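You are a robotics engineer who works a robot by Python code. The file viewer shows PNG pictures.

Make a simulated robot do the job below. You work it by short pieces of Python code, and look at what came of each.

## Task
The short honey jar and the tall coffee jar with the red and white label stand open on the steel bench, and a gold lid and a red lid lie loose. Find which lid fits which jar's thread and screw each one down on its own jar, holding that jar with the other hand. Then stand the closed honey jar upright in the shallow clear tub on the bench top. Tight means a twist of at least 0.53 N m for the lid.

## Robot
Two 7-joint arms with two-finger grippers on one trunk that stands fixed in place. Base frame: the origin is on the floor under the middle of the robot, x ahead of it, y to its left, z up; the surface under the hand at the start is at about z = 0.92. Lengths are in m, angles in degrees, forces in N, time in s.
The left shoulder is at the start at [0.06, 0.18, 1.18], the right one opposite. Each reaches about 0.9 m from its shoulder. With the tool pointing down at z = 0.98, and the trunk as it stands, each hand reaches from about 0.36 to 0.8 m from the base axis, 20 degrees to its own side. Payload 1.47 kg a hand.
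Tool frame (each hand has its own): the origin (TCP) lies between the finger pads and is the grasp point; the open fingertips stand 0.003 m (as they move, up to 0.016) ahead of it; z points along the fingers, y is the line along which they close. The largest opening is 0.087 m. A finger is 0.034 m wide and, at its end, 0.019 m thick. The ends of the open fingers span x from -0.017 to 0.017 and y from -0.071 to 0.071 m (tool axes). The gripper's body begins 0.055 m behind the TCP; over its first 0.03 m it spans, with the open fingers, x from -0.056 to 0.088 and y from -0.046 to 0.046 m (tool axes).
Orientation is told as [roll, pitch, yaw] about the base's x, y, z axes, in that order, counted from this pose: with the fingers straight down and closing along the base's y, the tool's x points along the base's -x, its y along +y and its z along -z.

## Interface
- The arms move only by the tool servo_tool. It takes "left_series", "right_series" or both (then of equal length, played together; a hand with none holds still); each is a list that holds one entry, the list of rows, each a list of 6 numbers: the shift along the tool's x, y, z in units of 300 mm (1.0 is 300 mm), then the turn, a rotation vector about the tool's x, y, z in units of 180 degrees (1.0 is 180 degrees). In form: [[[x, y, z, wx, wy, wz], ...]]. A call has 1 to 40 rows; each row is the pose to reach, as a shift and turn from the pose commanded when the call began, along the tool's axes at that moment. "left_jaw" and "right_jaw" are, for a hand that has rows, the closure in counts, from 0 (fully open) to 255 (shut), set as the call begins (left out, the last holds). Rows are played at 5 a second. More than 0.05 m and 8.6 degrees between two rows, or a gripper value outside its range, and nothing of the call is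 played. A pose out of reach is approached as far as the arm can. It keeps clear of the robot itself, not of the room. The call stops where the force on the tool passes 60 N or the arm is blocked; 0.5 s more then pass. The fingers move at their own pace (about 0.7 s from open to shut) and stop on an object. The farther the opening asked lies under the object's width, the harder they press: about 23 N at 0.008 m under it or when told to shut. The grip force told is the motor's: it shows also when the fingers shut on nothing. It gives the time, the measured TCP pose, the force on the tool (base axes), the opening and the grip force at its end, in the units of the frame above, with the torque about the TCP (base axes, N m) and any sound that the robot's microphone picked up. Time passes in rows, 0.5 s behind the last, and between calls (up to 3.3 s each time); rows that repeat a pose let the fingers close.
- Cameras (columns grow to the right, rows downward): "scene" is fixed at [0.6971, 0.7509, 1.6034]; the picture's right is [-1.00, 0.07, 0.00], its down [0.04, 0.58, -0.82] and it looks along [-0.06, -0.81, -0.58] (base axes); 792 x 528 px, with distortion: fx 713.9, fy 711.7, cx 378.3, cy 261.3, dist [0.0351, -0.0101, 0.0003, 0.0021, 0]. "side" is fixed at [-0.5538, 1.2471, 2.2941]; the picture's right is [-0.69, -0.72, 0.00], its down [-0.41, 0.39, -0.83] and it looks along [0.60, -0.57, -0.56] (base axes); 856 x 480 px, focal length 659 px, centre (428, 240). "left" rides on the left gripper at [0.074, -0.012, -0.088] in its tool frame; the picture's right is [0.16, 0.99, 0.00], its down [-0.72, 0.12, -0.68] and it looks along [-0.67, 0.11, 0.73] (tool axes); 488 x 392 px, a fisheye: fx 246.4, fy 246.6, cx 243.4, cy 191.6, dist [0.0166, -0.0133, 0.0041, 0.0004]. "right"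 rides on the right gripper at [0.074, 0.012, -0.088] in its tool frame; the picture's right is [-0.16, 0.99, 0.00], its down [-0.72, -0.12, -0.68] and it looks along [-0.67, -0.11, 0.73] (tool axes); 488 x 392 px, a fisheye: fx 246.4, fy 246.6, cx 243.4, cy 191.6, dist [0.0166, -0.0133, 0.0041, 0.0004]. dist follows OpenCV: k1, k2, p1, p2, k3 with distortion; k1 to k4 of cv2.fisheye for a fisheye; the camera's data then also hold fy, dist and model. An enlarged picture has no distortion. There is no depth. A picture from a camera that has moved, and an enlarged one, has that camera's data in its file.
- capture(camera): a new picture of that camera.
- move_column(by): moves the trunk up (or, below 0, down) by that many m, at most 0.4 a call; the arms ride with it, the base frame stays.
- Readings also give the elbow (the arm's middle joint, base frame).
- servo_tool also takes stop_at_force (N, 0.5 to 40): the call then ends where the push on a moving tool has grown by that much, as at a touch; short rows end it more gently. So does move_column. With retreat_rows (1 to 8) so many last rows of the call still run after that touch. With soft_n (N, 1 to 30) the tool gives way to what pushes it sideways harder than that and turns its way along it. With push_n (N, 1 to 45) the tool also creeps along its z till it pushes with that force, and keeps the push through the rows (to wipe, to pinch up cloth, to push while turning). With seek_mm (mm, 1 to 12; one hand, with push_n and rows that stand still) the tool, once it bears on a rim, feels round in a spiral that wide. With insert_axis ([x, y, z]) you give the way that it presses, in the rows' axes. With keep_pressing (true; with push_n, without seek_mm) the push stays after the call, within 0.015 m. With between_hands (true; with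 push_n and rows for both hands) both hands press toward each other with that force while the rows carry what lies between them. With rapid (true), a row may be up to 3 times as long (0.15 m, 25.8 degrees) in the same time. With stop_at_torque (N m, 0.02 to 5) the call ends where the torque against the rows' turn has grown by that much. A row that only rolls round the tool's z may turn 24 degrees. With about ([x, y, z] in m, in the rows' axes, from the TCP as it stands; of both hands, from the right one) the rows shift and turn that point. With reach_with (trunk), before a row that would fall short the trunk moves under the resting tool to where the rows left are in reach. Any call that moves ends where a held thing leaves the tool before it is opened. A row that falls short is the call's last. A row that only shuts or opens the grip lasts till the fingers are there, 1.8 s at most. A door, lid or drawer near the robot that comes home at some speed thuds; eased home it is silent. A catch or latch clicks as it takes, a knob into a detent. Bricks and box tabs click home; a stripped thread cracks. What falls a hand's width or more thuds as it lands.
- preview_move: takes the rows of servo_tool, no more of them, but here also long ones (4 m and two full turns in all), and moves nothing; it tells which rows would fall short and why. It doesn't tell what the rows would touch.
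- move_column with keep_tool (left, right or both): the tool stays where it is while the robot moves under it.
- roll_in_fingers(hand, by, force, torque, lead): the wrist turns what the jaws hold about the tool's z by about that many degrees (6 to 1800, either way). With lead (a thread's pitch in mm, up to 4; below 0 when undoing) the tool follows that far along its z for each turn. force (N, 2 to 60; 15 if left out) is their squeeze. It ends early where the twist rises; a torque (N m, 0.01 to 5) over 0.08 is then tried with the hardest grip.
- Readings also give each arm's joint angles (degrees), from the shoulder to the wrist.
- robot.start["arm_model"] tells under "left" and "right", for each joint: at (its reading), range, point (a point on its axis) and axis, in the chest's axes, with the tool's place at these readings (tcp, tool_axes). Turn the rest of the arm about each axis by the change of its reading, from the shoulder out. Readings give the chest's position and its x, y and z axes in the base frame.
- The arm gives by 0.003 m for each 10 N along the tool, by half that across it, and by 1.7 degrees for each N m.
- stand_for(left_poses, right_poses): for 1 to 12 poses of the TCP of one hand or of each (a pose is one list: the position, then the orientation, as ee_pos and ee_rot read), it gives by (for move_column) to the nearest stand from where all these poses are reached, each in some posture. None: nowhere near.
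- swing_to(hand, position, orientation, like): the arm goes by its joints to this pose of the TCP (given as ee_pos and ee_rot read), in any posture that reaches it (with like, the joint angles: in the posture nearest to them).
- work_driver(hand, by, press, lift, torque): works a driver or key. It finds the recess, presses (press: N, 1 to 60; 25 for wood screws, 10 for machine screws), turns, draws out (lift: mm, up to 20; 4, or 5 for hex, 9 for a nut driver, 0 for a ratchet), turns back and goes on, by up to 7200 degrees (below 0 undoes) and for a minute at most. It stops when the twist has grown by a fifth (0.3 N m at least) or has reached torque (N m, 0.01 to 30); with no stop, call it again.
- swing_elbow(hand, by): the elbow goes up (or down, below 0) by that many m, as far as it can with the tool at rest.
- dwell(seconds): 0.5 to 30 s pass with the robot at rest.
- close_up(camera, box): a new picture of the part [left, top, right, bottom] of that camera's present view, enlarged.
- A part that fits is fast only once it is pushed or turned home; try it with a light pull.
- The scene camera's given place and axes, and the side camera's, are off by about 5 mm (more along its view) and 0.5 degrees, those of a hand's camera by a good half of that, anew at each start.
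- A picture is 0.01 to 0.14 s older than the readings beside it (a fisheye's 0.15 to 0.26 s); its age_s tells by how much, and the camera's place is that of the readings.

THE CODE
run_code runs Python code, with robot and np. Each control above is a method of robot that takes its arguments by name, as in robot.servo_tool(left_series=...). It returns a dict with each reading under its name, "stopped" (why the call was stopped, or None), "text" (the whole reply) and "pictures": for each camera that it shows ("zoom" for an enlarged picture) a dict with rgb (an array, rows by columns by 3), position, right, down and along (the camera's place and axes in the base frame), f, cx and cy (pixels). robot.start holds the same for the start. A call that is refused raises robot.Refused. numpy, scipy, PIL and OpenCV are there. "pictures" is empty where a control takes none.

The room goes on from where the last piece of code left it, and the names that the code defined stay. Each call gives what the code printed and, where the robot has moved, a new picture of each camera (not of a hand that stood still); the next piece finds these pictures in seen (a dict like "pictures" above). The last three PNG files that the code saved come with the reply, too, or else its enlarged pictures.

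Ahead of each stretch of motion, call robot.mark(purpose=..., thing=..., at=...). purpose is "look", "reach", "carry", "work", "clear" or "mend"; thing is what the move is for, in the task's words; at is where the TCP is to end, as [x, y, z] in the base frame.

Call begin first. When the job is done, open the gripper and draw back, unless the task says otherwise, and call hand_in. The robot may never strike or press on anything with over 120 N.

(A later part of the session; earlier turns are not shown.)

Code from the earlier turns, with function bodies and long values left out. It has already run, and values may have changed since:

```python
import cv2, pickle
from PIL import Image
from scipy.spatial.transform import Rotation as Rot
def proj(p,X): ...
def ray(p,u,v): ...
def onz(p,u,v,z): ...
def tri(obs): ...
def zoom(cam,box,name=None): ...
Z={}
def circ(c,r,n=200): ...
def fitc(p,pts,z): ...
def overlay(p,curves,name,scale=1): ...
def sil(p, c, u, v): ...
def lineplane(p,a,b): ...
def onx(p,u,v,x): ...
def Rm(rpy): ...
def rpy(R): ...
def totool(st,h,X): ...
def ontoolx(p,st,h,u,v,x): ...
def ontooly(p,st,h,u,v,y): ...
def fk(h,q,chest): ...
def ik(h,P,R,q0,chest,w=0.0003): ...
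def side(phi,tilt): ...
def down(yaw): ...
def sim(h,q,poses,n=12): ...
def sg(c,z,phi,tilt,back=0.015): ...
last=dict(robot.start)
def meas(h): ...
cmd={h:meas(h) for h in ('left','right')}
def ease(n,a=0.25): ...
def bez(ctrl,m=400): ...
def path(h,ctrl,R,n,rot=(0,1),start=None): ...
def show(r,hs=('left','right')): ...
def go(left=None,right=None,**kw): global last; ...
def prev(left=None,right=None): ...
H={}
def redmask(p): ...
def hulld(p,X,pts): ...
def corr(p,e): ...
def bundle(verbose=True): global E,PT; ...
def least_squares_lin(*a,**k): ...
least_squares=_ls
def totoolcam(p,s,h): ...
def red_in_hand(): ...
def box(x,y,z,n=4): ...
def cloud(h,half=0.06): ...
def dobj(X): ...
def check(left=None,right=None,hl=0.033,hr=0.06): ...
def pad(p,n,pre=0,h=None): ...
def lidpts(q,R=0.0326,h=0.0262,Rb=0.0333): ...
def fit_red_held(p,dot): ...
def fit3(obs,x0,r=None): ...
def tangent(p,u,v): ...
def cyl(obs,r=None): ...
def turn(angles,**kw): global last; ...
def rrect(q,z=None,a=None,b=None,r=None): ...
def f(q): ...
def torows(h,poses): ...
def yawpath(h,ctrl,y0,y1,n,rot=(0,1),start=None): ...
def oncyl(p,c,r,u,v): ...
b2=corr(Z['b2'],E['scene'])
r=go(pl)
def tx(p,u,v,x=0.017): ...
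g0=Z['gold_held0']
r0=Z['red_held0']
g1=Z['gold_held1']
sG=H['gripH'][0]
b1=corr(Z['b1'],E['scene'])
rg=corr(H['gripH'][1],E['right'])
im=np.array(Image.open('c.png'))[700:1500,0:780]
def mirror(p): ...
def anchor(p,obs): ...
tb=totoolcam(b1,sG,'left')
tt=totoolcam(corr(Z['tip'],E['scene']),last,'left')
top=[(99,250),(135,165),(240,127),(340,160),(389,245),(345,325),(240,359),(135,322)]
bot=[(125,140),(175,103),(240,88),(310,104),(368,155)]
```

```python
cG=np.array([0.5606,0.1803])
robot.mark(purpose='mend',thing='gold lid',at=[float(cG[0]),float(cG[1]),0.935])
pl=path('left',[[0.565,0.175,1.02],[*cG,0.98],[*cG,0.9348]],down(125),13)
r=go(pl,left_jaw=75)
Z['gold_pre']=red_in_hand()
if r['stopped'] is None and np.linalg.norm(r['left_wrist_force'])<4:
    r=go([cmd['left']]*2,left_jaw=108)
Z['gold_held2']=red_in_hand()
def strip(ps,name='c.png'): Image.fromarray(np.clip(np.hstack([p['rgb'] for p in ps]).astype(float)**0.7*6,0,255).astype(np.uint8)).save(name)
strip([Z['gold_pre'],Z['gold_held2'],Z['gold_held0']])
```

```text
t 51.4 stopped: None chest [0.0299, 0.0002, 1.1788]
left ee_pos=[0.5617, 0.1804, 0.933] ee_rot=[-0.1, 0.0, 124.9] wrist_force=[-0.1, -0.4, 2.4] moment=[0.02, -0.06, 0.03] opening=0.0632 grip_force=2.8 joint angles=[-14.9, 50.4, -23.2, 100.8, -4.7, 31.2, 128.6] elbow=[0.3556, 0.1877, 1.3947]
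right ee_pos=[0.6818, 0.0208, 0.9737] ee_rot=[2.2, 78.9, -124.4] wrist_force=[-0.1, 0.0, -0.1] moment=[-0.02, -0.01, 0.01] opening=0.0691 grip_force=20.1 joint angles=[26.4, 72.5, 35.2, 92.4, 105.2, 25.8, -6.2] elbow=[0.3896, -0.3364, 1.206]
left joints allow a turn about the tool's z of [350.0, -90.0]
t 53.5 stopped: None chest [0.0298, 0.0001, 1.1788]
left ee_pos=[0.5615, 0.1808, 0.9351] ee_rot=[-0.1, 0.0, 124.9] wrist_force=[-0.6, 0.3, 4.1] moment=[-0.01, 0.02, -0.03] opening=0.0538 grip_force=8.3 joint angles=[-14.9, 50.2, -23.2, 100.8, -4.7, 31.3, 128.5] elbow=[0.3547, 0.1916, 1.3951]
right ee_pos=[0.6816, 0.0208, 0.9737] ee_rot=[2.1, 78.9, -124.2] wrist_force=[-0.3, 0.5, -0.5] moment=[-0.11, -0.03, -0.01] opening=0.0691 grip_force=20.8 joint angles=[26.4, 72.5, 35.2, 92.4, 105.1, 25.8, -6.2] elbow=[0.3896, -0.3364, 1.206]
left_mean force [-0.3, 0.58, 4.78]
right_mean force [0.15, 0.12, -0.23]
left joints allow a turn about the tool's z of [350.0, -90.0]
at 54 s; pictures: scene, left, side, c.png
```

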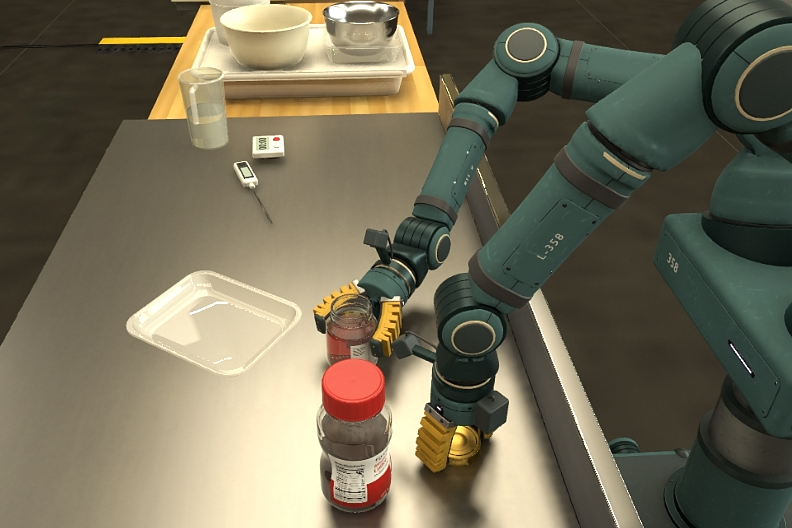

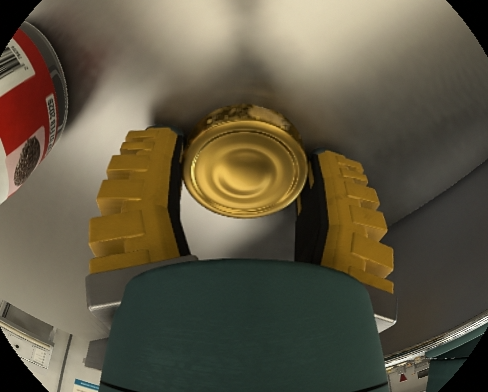

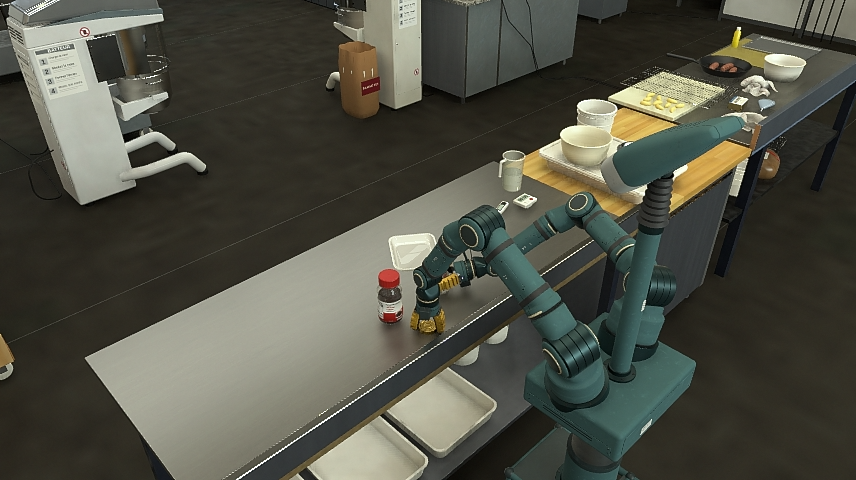

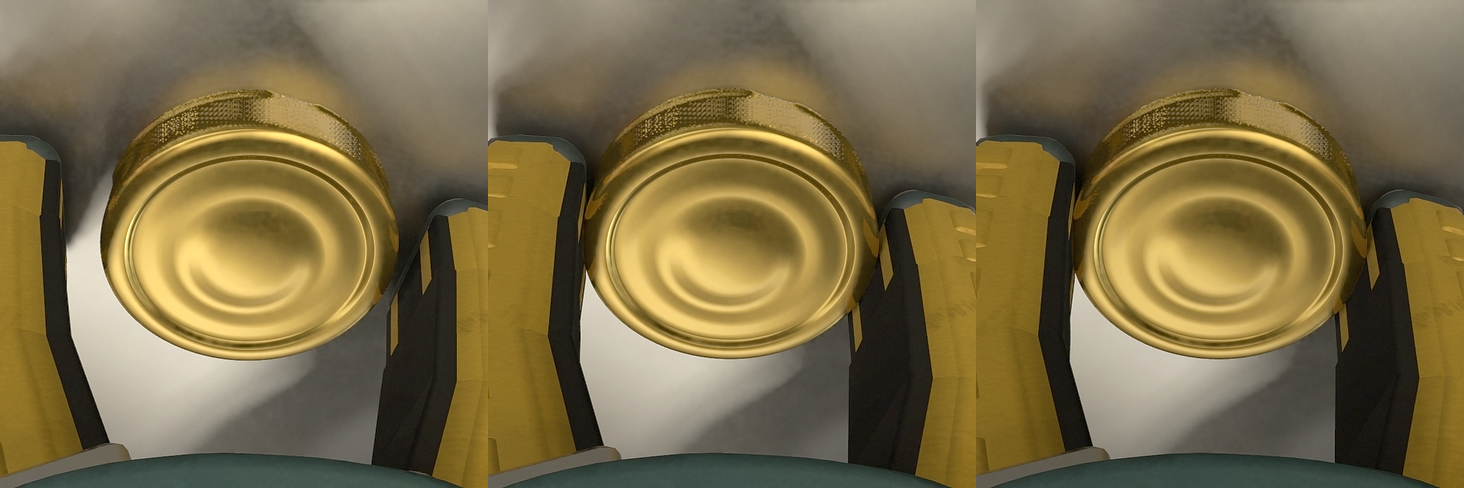

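```python
robot.mark(purpose='carry',thing='gold lid',at=[0.6815,0.0218,1.022])
P=cmd['left'][0]
r=go([(P+[0,0,d],cmd['left'][1]) for d in (0.001,0.002,0.003,0.0045,0.007,0.010,0.013)])
Z['gold_held3']=red_in_hand()
Z['rz']=zoom('right',[0,120,130,240])
strip([Z['gold_held2'],Z['gold_held3'],Z['rz']])
```

```text
t 55.2 stopped: None chest [0.0297, 0.0002, 1.1795]
left ee_pos=[0.5605, 0.1804, 0.9472] ee_rot=[-0.1, 0.1, 124.9] wrist_force=[-0.6, 0.2, 0.4] moment=[-0.05, 0.01, 0.02] opening=0.0543 grip_force=8.8 joint angles=[-15.7, 48.8, -23.6, 101.3, -4.7, 32.4, 128.6] elbow=[0.3492, 0.191, 1.4054]
right ee_pos=[0.6818, 0.0208, 0.9737] ee_rot=[2.1, 79.0, -124.4] wrist_force=[-1.1, -0.2, -0.2] moment=[-0.07, -0.02, 0.03] opening=0.0691 grip_force=19.8 joint angles=[26.5, 72.5, 35.2, 92.4, 105.2, 25.8, -6.3] elbow=[0.3896, -0.3364, 1.206]
left joints allow a turn about the tool's z of [350.0, -90.0]
at 55 s; pictures: scene, left, side, c.png
```

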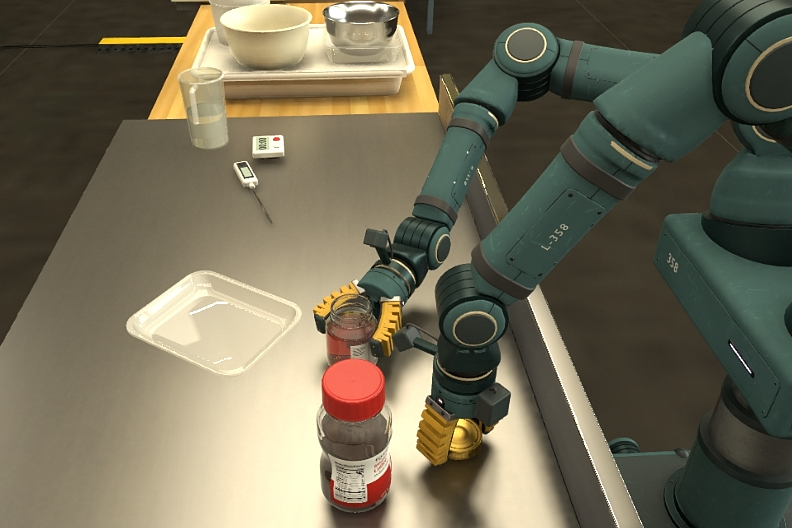

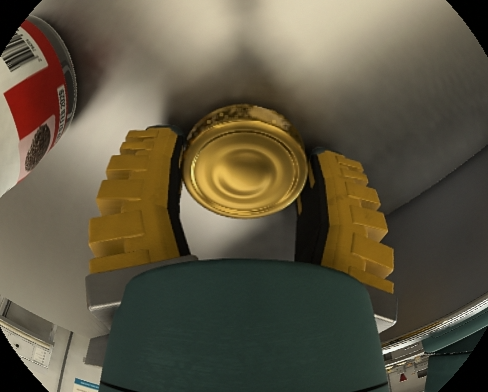

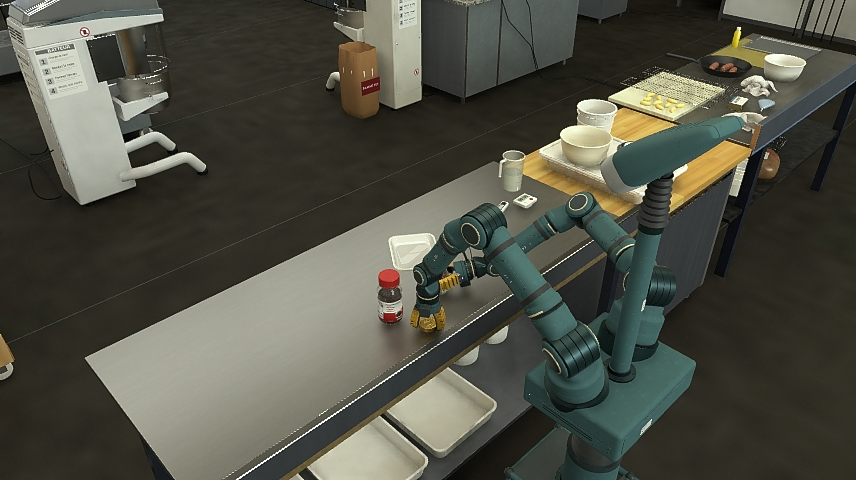

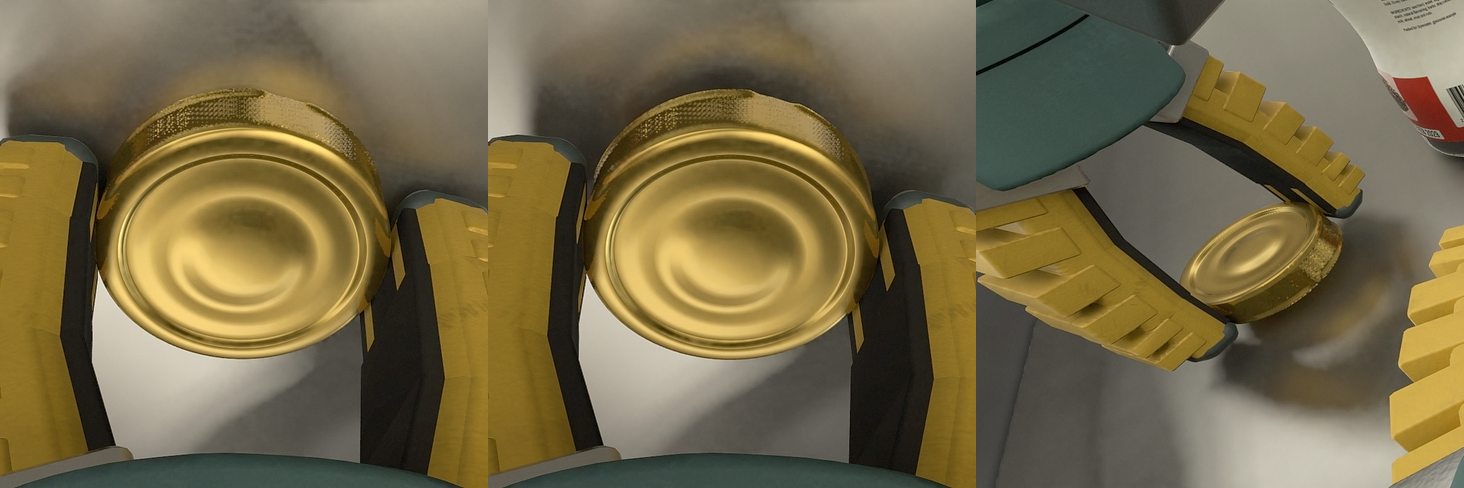

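```python
pl=path('left',[[0.56,0.18,1.04],[0.655,0.07,1.085],[0.6818,0.0218,1.05]],down(125),17)
r=go(pl)
Z['c1']=zoom('scene',[290,250,422,338],'a.png')
Z['c2']=zoom('right',[120,0,340,200])
Z['c3']=zoom('left',[150,55,340,245])
Z['gold_held4']=red_in_hand()
Z['c4']=zoom('side',[398,238,478,283],'b.png')
strip([Z['c2'],Z['c3'],Z['gold_held4']],'d.png')
```

```text
t 59.0 stopped: None chest [0.0298, 0.0001, 1.18]
left ee_pos=[0.6819, 0.022, 1.0481] ee_rot=[-0.1, 0.0, 124.9] wrist_force=[-0.1, -0.1, 0.3] moment=[-0.01, -0.01, -0.04] opening=0.0543 grip_force=9.0 joint angles=[-25.0, 62.7, -20.7, 59.8, -1.2, 64.3, 139.8] elbow=[0.3746, 0.1043, 1.3493]
right ee_pos=[0.6818, 0.0208, 0.9737] ee_rot=[2.0, 78.9, -124.4] wrist_force=[-0.2, 0.1, 0.4] moment=[-0.04, -0.06, -0.04] opening=0.0691 grip_force=20.6 joint angles=[26.4, 72.5, 35.2, 92.4, 105.2, 25.8, -6.3] elbow=[0.3896, -0.3364, 1.206]
left joints allow a turn about the tool's z of [340.0, -50.0]
at 59 s; pictures: scene, left, side, c.png, b.png, d.png
```

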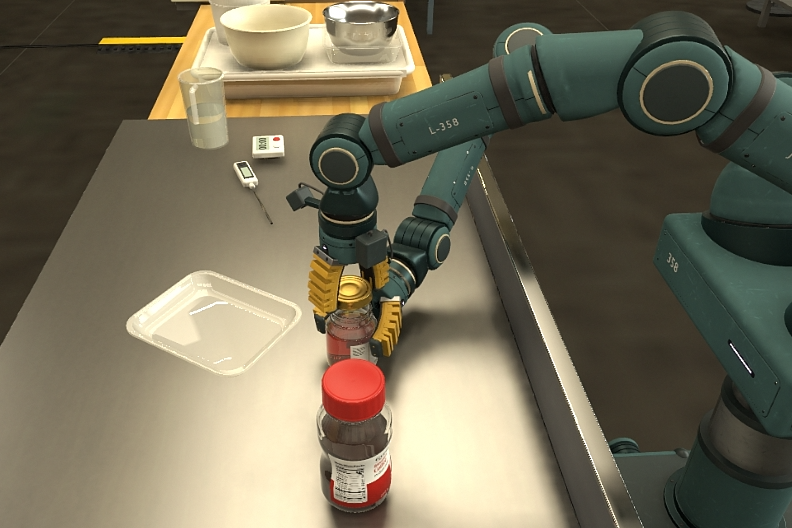

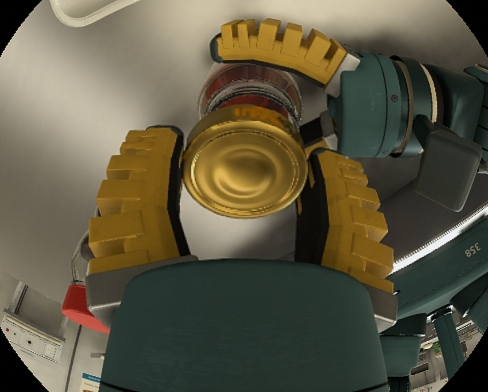

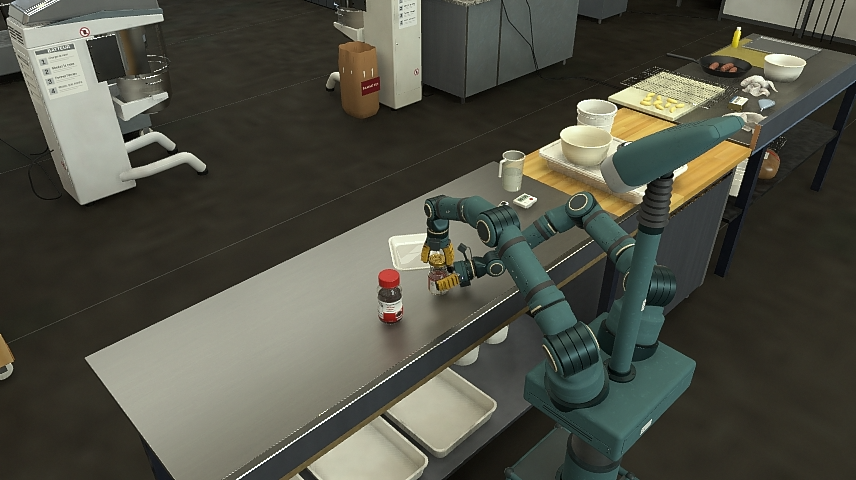

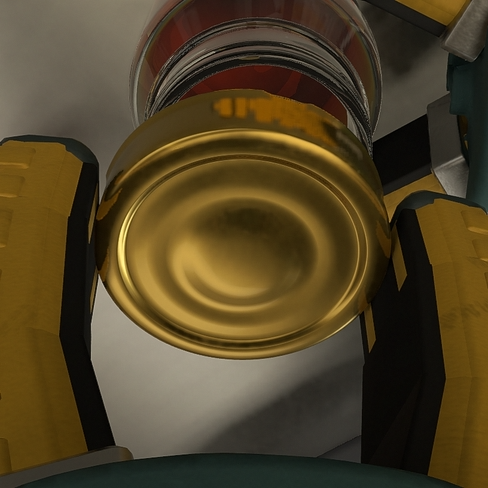

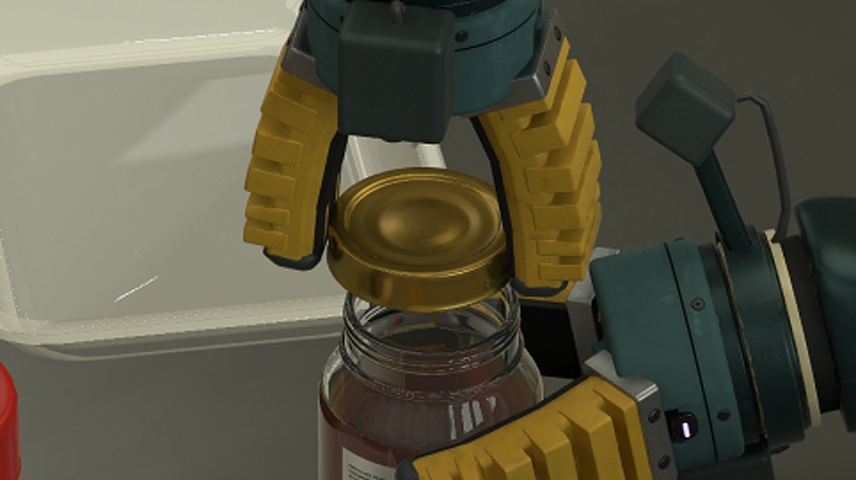

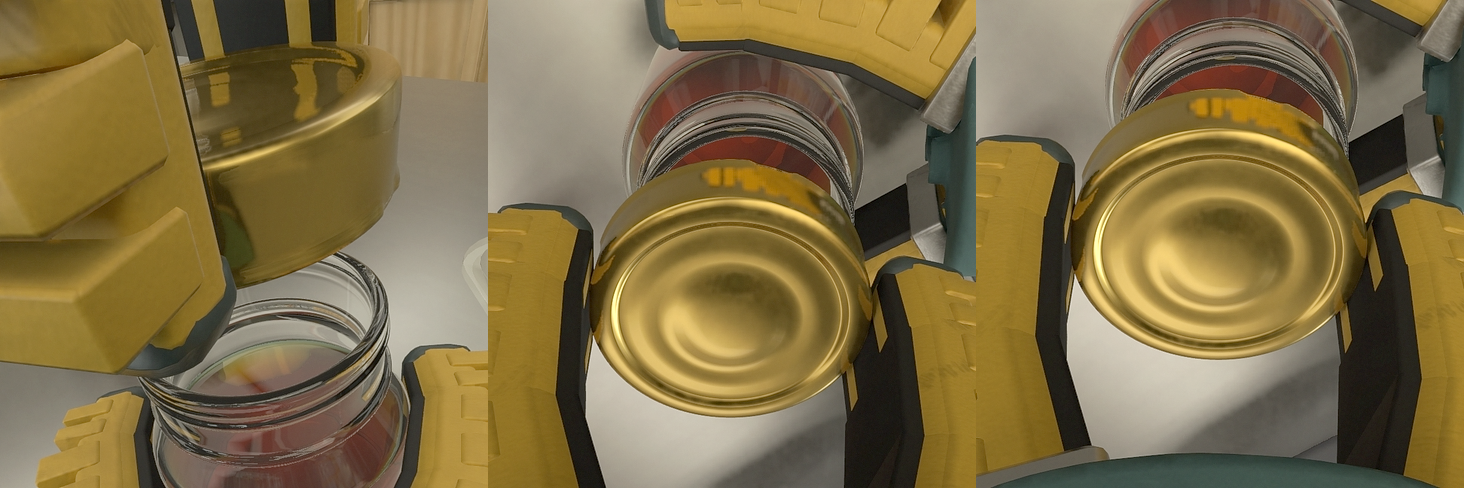

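View /workdir/runs/start0/a.png

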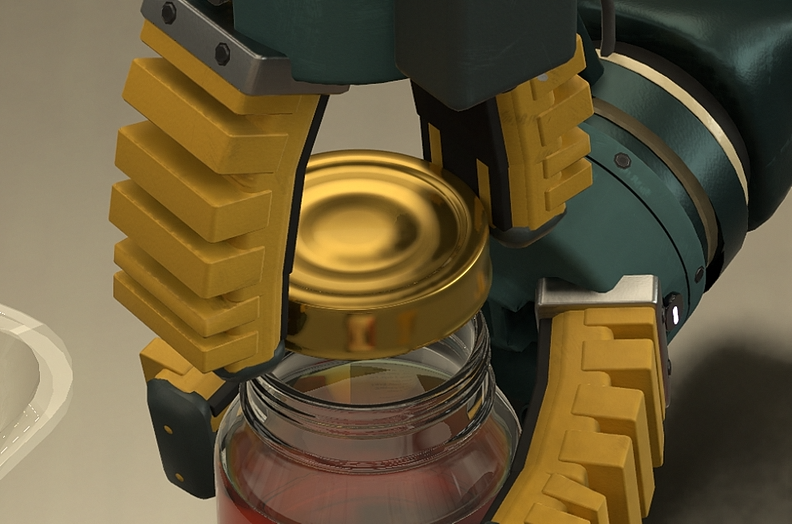

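```python
c1=corr(Z['c1'],E['scene']);c2=corr(Z['c2'],E['right']);c3=corr(Z['c3'],E['left']);c4=corr(Z['c4'],E['side'])
c0=np.array([0.6815,0.0218])
def lat(p,u,v):
    n,c=tangent(p,u,v);return round((c-n@c0)*1000,2),n.round(2).tolist()
print('side jar',lat(c4,343,320),lat(c4,521,318),'lid',lat(c4,327,250),lat(c4,341,218),lat(c4,500,216))
print('right jar',lat(c2,130,335),lat(c2,389,310),'lid',lat(c2,401,110))
print('left rim inner',fitc(c3,[(177,174),(205,148),(250,135),(300,146),(345,187)],1.0155))
print('left lid',fitc(c3,[(103,305),(140,230),(240,196),(335,230),(380,305),(338,383),(240,415),(138,380)],1.047))
overlay(c3,[circ([*c0,1.0155],r,400) for r in (0.0235,0.026)]+[circ([*c0,0.984],0.0348,400),circ([*c0,1.047],0.029,400)],'c.png',2)
```

```text
side jar (np.float64(-24.59), [-0.69, -0.72]) (np.float64(30.57), [-0.72, -0.7]) lid (np.float64(-29.51), [-0.69, -0.72]) (np.float64(-25.2), [-0.69, -0.72]) (np.float64(23.58), [-0.71, -0.7])
right jar (np.float64(-23.28), [0.99, -0.15]) (np.float64(27.46), [0.64, -0.77]) lid (np.float64(26.82), [0.65, -0.76])
left rim inner (array([0.6812, 0.0176, 0.0241]), np.float64(0.0003))
left lid (array([0.681 , 0.0232, 0.0293]), np.float64(0.0005))
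at 59 s; pictures: c.png
```

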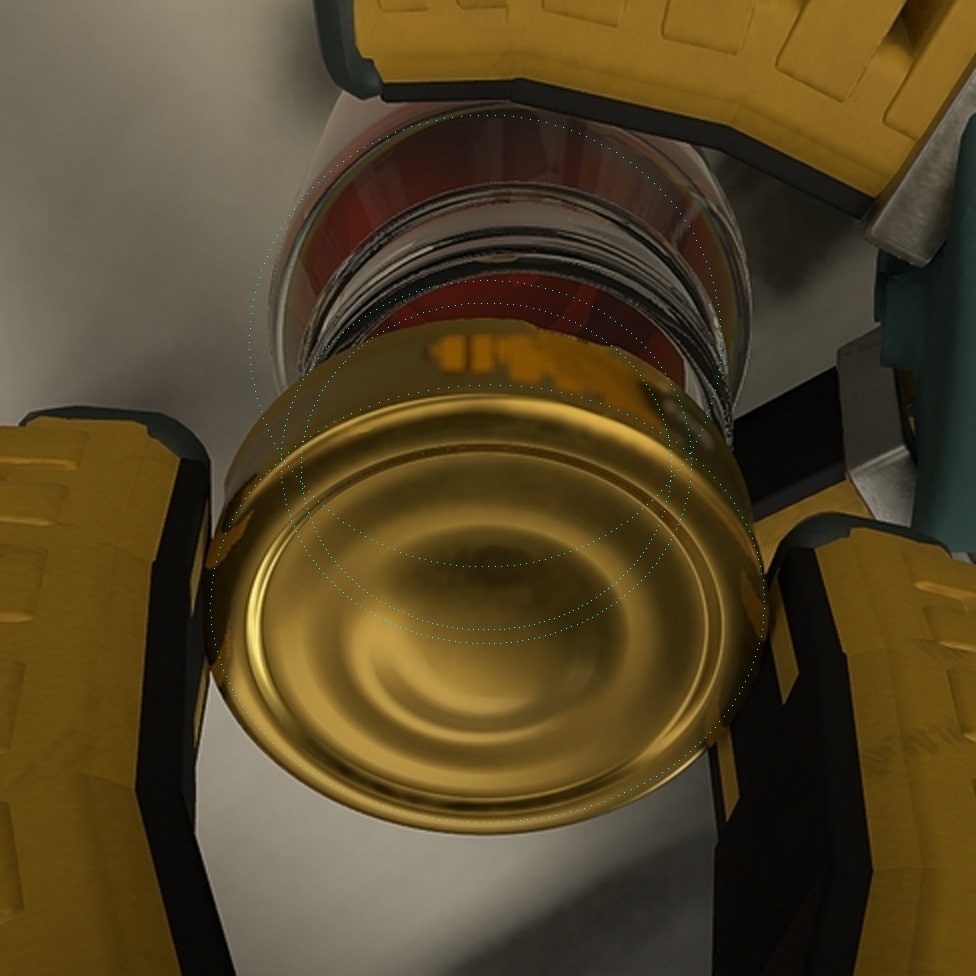

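```python
c0=np.array([0.6815,0.020])
print('scene jar',lat(c1,244,345),lat(c1,490.5,345),'lid',lat(c1,492.5,270),'body',lat(c1,215.5,490))
print('side body',lat(c4,318,420),lat(c4,544,400),'neck',lat(c4,343,320),lat(c4,521,318),'lid ring',lat(c4,341,218),lat(c4,500,216))
print('left body',fitc(c3,[(134,160),(150,108),(250,51),(345,92),(375,160)],0.984))
for z in (1.012,1.0135,1.015): print(z,fitc(c3,[(177,174),(205,148),(250,135),(300,146),(345,187)],z)[0],fitc(b2,[(203,260),(283,208),(364,258),(285,307)],z)[0],fitc(rg,[(157,128),(180,93),(245,71),(290,81),(307,108),(280,142),(215,163),(172,152)],z)[0])
for z in (1.046,1.047,1.048): print(z,fitc(c3,[(103,305),(140,230),(240,196),(335,230),(380,305),(338,383),(240,415),(138,380)],z)[0],fitc(c1,[(312,153),(355,149),(440,168),(490,228),(450,289),(360,311),(292,301)],z)[0])
```

```text
scene jar (np.float64(-26.63), [-1.0, -0.02]) (np.float64(27.84), [-1.0, 0.06]) lid (np.float64(28.36), [-1.0, 0.06]) body (np.float64(-34.62), [-1.0, -0.03])
side body (np.float64(-33.71), [-0.69, -0.72]) (np.float64(36.94), [-0.72, -0.69]) neck (np.float64(-25.88), [-0.69, -0.72]) (np.float64(29.31), [-0.72, -0.7]) lid ring (np.float64(-26.5), [-0.69, -0.72]) (np.float64(22.32), [-0.71, -0.7])
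left body (array([0.6795, 0.0191, 0.0355]), np.float64(0.0003))
1.012 [0.6798 0.0189 0.0248] [0.6812 0.0179 0.0271] [0.6845 0.024  0.0273]
1.0135 [0.6804 0.0184 0.0245] [0.6812 0.0198 0.027 ] [0.6834 0.0219 0.0265]
1.015 [0.681  0.0178 0.0242] [0.6813 0.0217 0.0269] [0.6823 0.0199 0.0256]
1.046 [0.6804 0.0238 0.0296] [0.6827 0.0238 0.0288]
1.047 [0.681  0.0232 0.0293] [0.6827 0.0251 0.0288]
1.048 [0.6816 0.0226 0.029 ] [0.6827 0.0264 0.0287]
at 59 s; pictures: none, as the robot has not moved
```

```python
P0=cmd['left'][0];dxy=np.array([-0.0012,-0.0043])
zs=[0.001,0.004,0.008,0.012]+list(np.arange(0.015,0.0355,0.002))
fr=[0.35,0.7,0.95]+[1]*20
ps=[(np.r_[P0[:2]+dxy*f,P0[2]-z],cmd['left'][1]) for z,f in zip(zs,fr)]
robot.mark(purpose='carry',thing='gold lid',at=[0.6807,0.0177,1.019])
r=go(ps,stop_at_force=3)
Z['c1']=zoom('scene',[290,265,422,353],'a.png')
Z['c2']=zoom('right',[120,0,340,200])
Z['c3']=zoom('left',[150,55,340,245])
Z['gold_held5']=zoom('left',[150,85,340,260])
Z['c4']=zoom('side',[398,238,478,283],'b.png')
strip([Z['c2'],Z['c3'],Z['gold_held5']],'d.png')
```

```text
t 61.7 stopped: stopped in row 11 (left hand): the force on the tool changed by as much as was asked (hand on the other arm); the commanded pose now lies on the row's line, as far along as the tool got chest [0.0296, 0.0002, 1.18]
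left ee_pos=[0.6823, 0.0168, 1.0262] ee_rot=[0.1, 0.1, 125.0] wrist_force=[0.3, -0.3, 1.4] moment=[-0.05, 0.04, 0.01] opening=0.0537 grip_force=9.5 joint angles=[-24.7, 64.3, -20.6, 60.3, -0.8, 62.1, 140.0] elbow=[0.3759, 0.1019, 1.3441]
right ee_pos=[0.6818, 0.0208, 0.9737] ee_rot=[2.6, 79.0, -124.0] wrist_force=[-0.4, -0.3, -0.5] moment=[0.08, -0.1, 0.01] opening=0.0691 grip_force=20.4 joint angles=[26.5, 72.6, 35.2, 92.4, 105.1, 26.0, -6.4] elbow=[0.3871, -0.3392, 1.2052]
left joints allow a turn about the tool's z of [340.0, -50.0]
stopped in row 11 (left hand) the force on the tool changed by as much as was asked (hand on the other arm); the commanded pose now lies on the row's line, as far along as the tool got
at 62 s; pictures: scene, left, side, a.png, b.png, d.png
```

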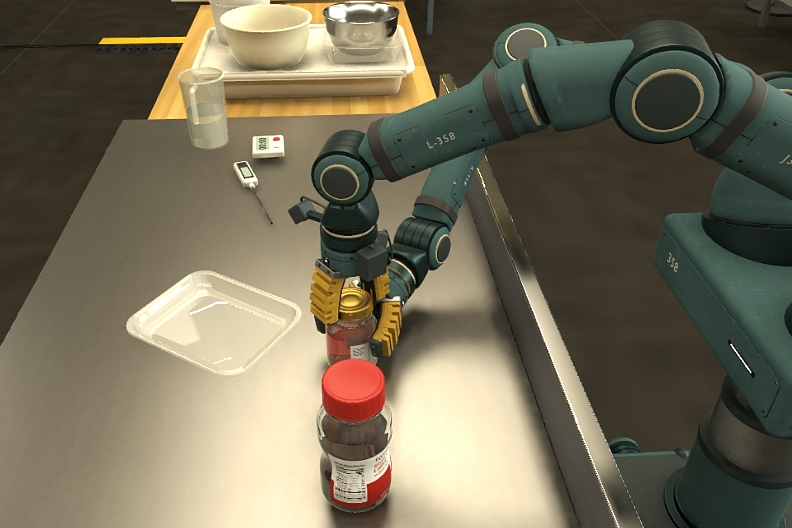

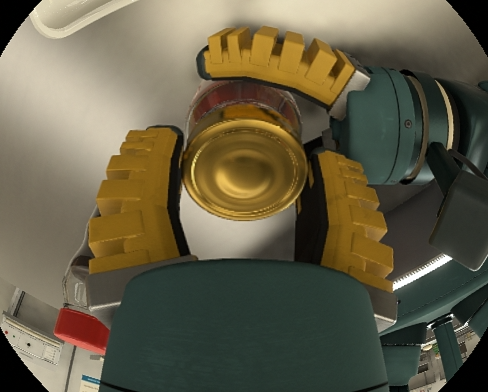

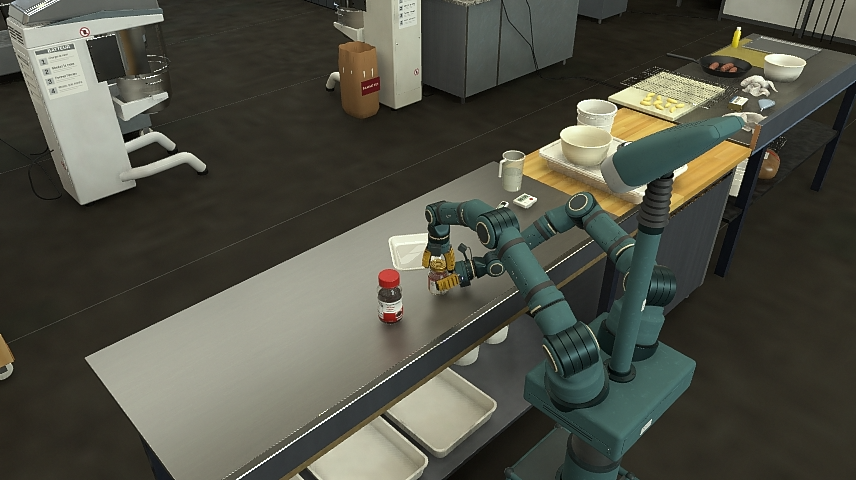

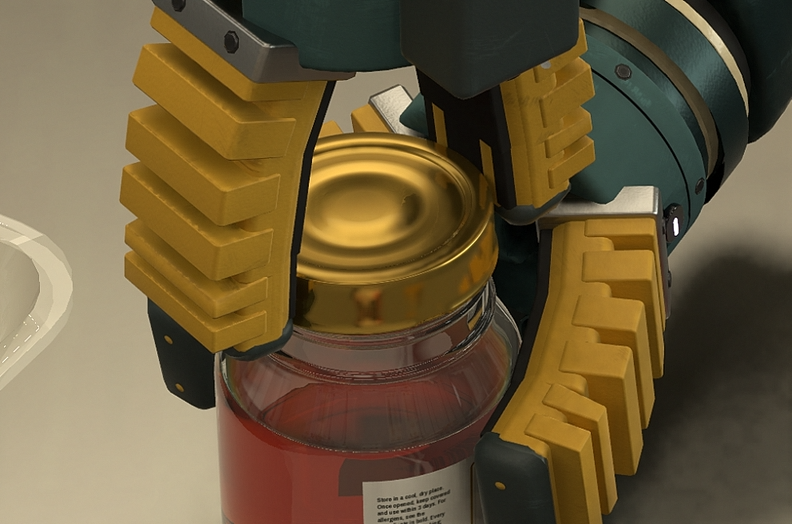

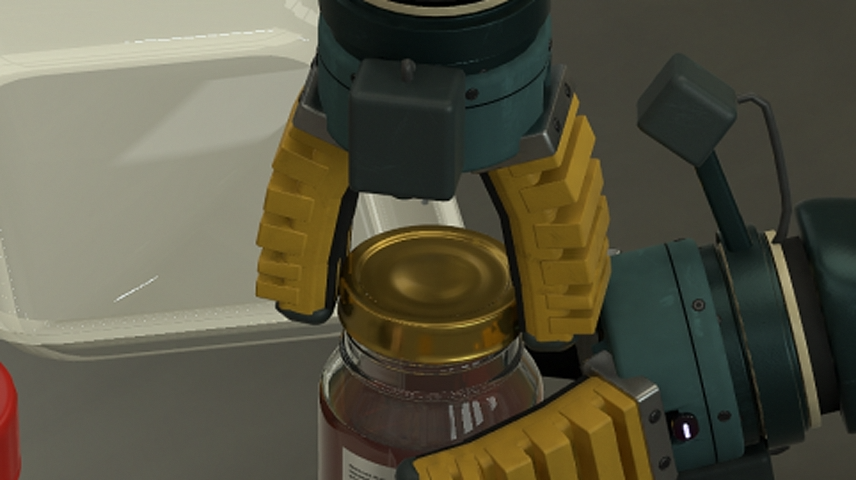

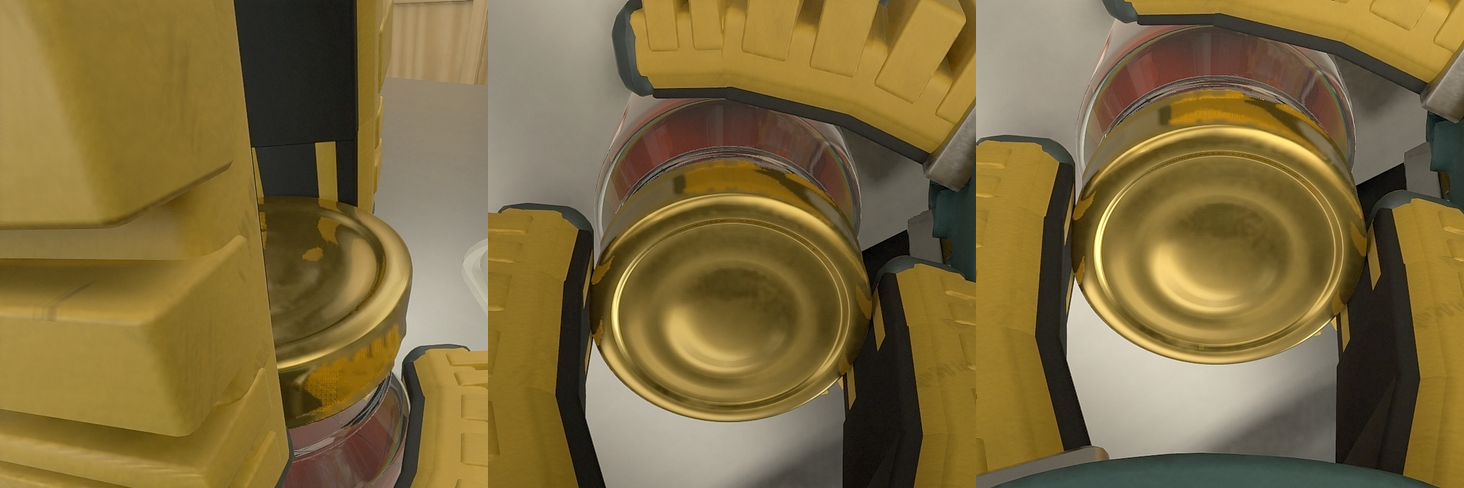

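```python
c4=corr(Z['c4'],E['side']);c1=corr(Z['c1'],E['scene']);PR,RR=meas('right');PL,RL=meas('left')
lc=corr(seen['left'],E['left'])
cur=[circ([0,0,z],0.0358,300)@RR.T+PR for z in (-0.055,-0.060,-0.0881)]
cur+=[np.linspace([x,0.052,0.008],[x,0.052,-0.06],100)@RL.T+PL for x in(-0.017,0.017)]
overlay(c4,cur,'a.png',2)
Z['lb']=zoom('left',[270,50,440,220]);overlay(corr(Z['lb'],E['left']),cur,'b.png',2)
gt=totoolcam(corr(Z['gold_held5'],E['left']),last,'left')
for uv in [(126,131),(108,157),(99,181),(89,219),(358,162),(365,173),(376,188),(385,213)]: print(ontoolx(lc,last,'left',*uv,0.017))
def tiltfit(p,pts,r=0.0292):
    def f(q):
        q=q/1000;return hulld(p,circ([0,0,0],r)@Rot.from_rotvec([0,q[3],0]).as_matrix().T+q[:3],pts)
    s=least_squares(f,[0,0,1,0.],jac=lambda q:np.array([(f(q+e)-f(q-e))/(2*e.sum()) for e in np.diag([.1,.1,.1,3])]).T);print(s.x[:3].round(1),np.degrees(s.x[3]/1000).round(1))
tiltfit(g0,[(99,250),(240,127),(389,245),(240,359)]);tiltfit(gt,[(98,250),(240,124),(389,245),(240,364)])
```

```text
[ 0.017  -0.0528 -0.0015]
[ 0.017  -0.0526 -0.0199]
[ 0.017  -0.0503 -0.0326]
[ 0.017  -0.0468 -0.048 ]
[ 0.017   0.0487 -0.0012]
[ 0.017   0.0492 -0.009 ]
[ 0.017   0.0509 -0.0183]
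[ 0.017   0.0489 -0.0322]
[-0.9  0.2  1.5] -1.4
[-3.5  0.4  2.5] -4.1
at 62 s; pictures: a.png, b.png
```

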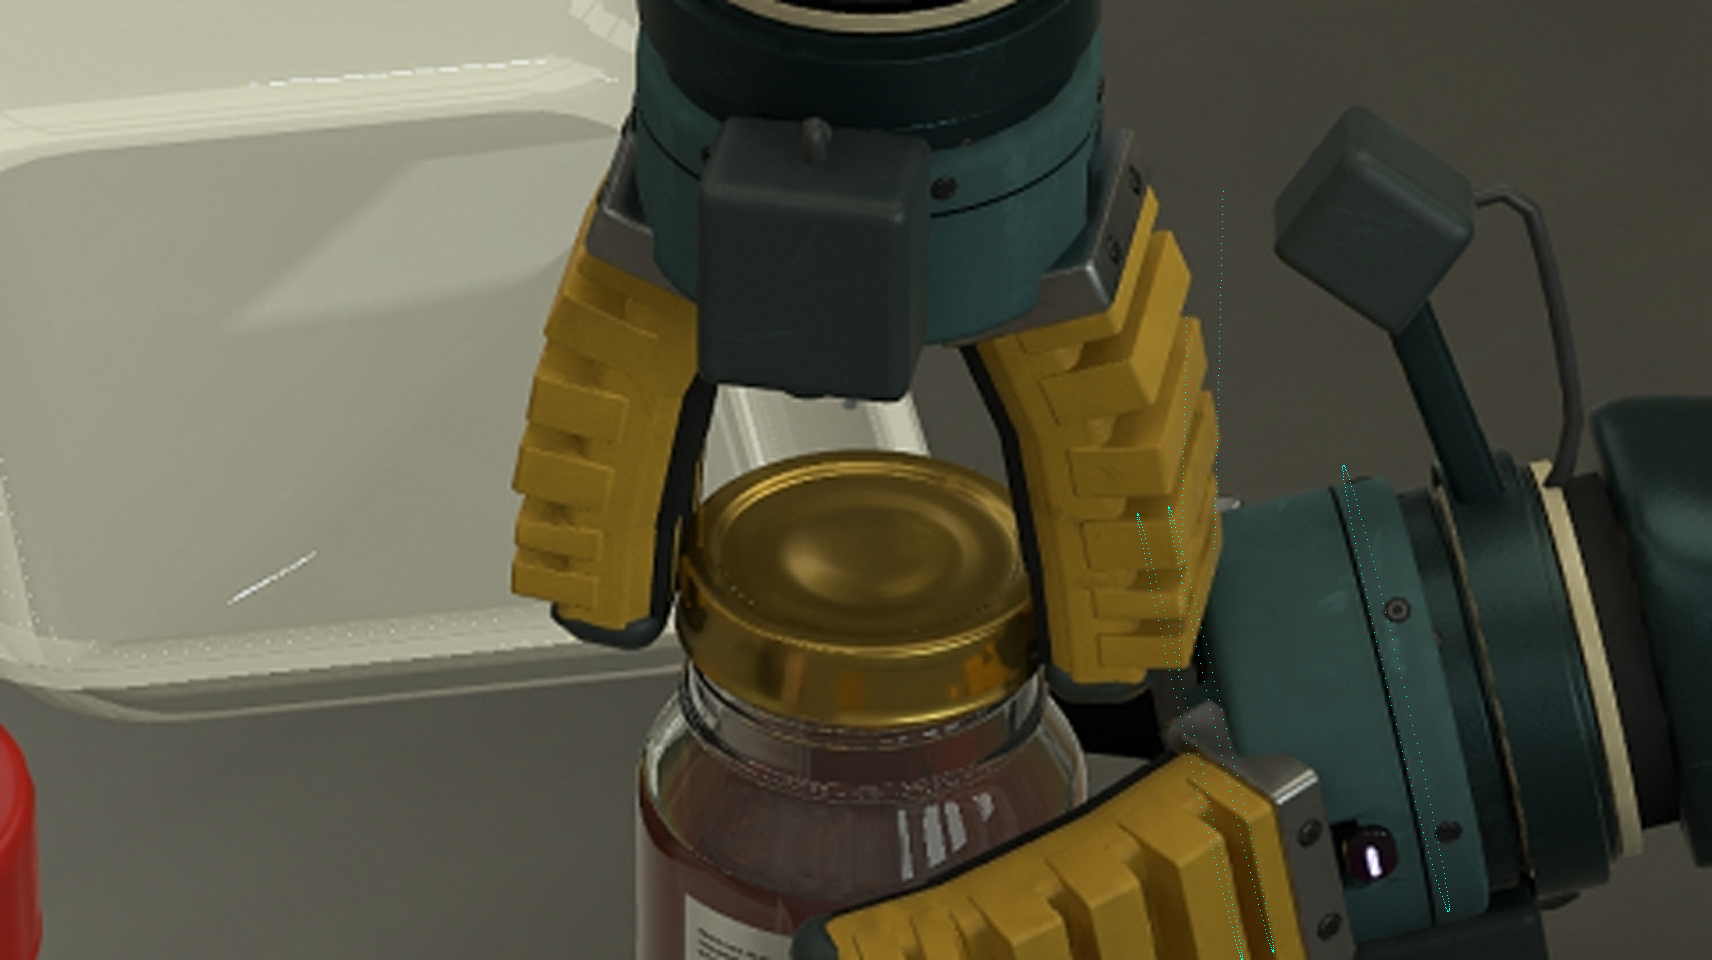

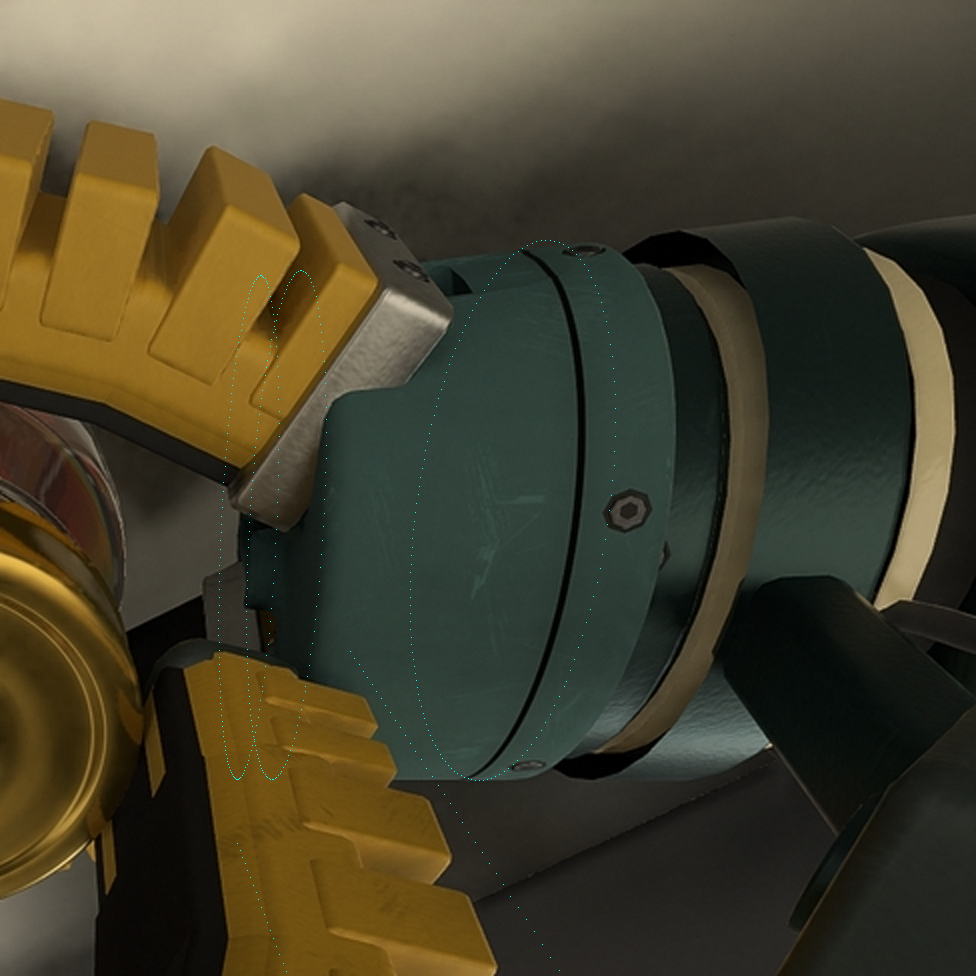

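```python
cH=np.array([0.6808,0.0187])
cmd['right']=(meas('right')[0],cmd['right'][1])
PgH,RgH=sg(cH,0.9735,54,8,0.0095);print(PgH)
robot.mark(purpose='mend',thing='honey jar',at=[float(v) for v in PgH])
r=go(None,[cmd['right']]*2+path('right',[PgH],RgH,4),right_jaw=30)
r=go(None,[cmd['right']]*2,right_jaw=95)
Z['c1']=zoom('scene',[290,265,422,353],'a.png')
Z['c2']=zoom('right',[120,0,340,200])
Z['c3']=zoom('left',[150,55,340,245])
Z['gold_held5']=zoom('left',[150,85,340,260])
Z['c4']=zoom('side',[398,245,478,290],'b.png')
strip([Z['c2'],Z['c3'],Z['gold_held5']],'d.png')
```

```text
[0.67527038 0.01108913 0.97482214]
t 63.9 stopped: None chest [0.0297, 0.0003, 1.18]
left ee_pos=[0.6806, 0.0189, 1.0256] ee_rot=[-0.1, 0.0, 124.9] wrist_force=[-0.5, -0.5, 0.8] moment=[0.03, -0.01, 0.01] opening=0.0544 grip_force=9.7 joint angles=[-24.8, 64.4, -20.7, 60.5, -0.9, 62.0, 140.0] elbow=[0.3808, 0.1027, 1.3425]
right ee_pos=[0.6751, 0.0113, 0.974] ee_rot=[2.6, 82.1, -124.0] wrist_force=[-0.4, 0.2, 0.6] moment=[0.04, 0.01, 0.03] opening=0.0778 grip_force=1.3 joint angles=[28.7, 73.0, 35.5, 93.7, 103.3, 29.4, -6.5] elbow=[0.3852, -0.3504, 1.2014]
right joints allow a turn about the tool's z of [260.0, -180.0]
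t 65.5 stopped: None chest [0.0297, 0.0002, 1.18]
left ee_pos=[0.6807, 0.0188, 1.0257] ee_rot=[-0.1, 0.0, 124.9] wrist_force=[0.3, -0.1, 0.2] moment=[0.0, 0.0, 0.0] opening=0.0544 grip_force=9.7 joint angles=[-24.8, 64.4, -20.7, 60.4, -0.9, 62.0, 140.0] elbow=[0.3808, 0.1027, 1.3425]
right ee_pos=[0.6749, 0.0097, 0.9732] ee_rot=[3.8, 82.1, -122.7] wrist_force=[0.2, -0.3, 0.1] moment=[0.0, -0.04, 0.01] opening=0.06 grip_force=16.0 joint angles=[28.7, 72.9, 35.4, 93.8, 103.1, 29.4, -6.5] elbow=[0.3813, -0.3487, 1.1978]
left_mean force [-0.13, 0.1, -0.06]
right_mean force [-0.01, 0.38, 0.21]
right joints allow a turn about the tool's z of [260.0, -180.0]
at 66 s; pictures: scene, right, side, a.png, b.png, d.png
```

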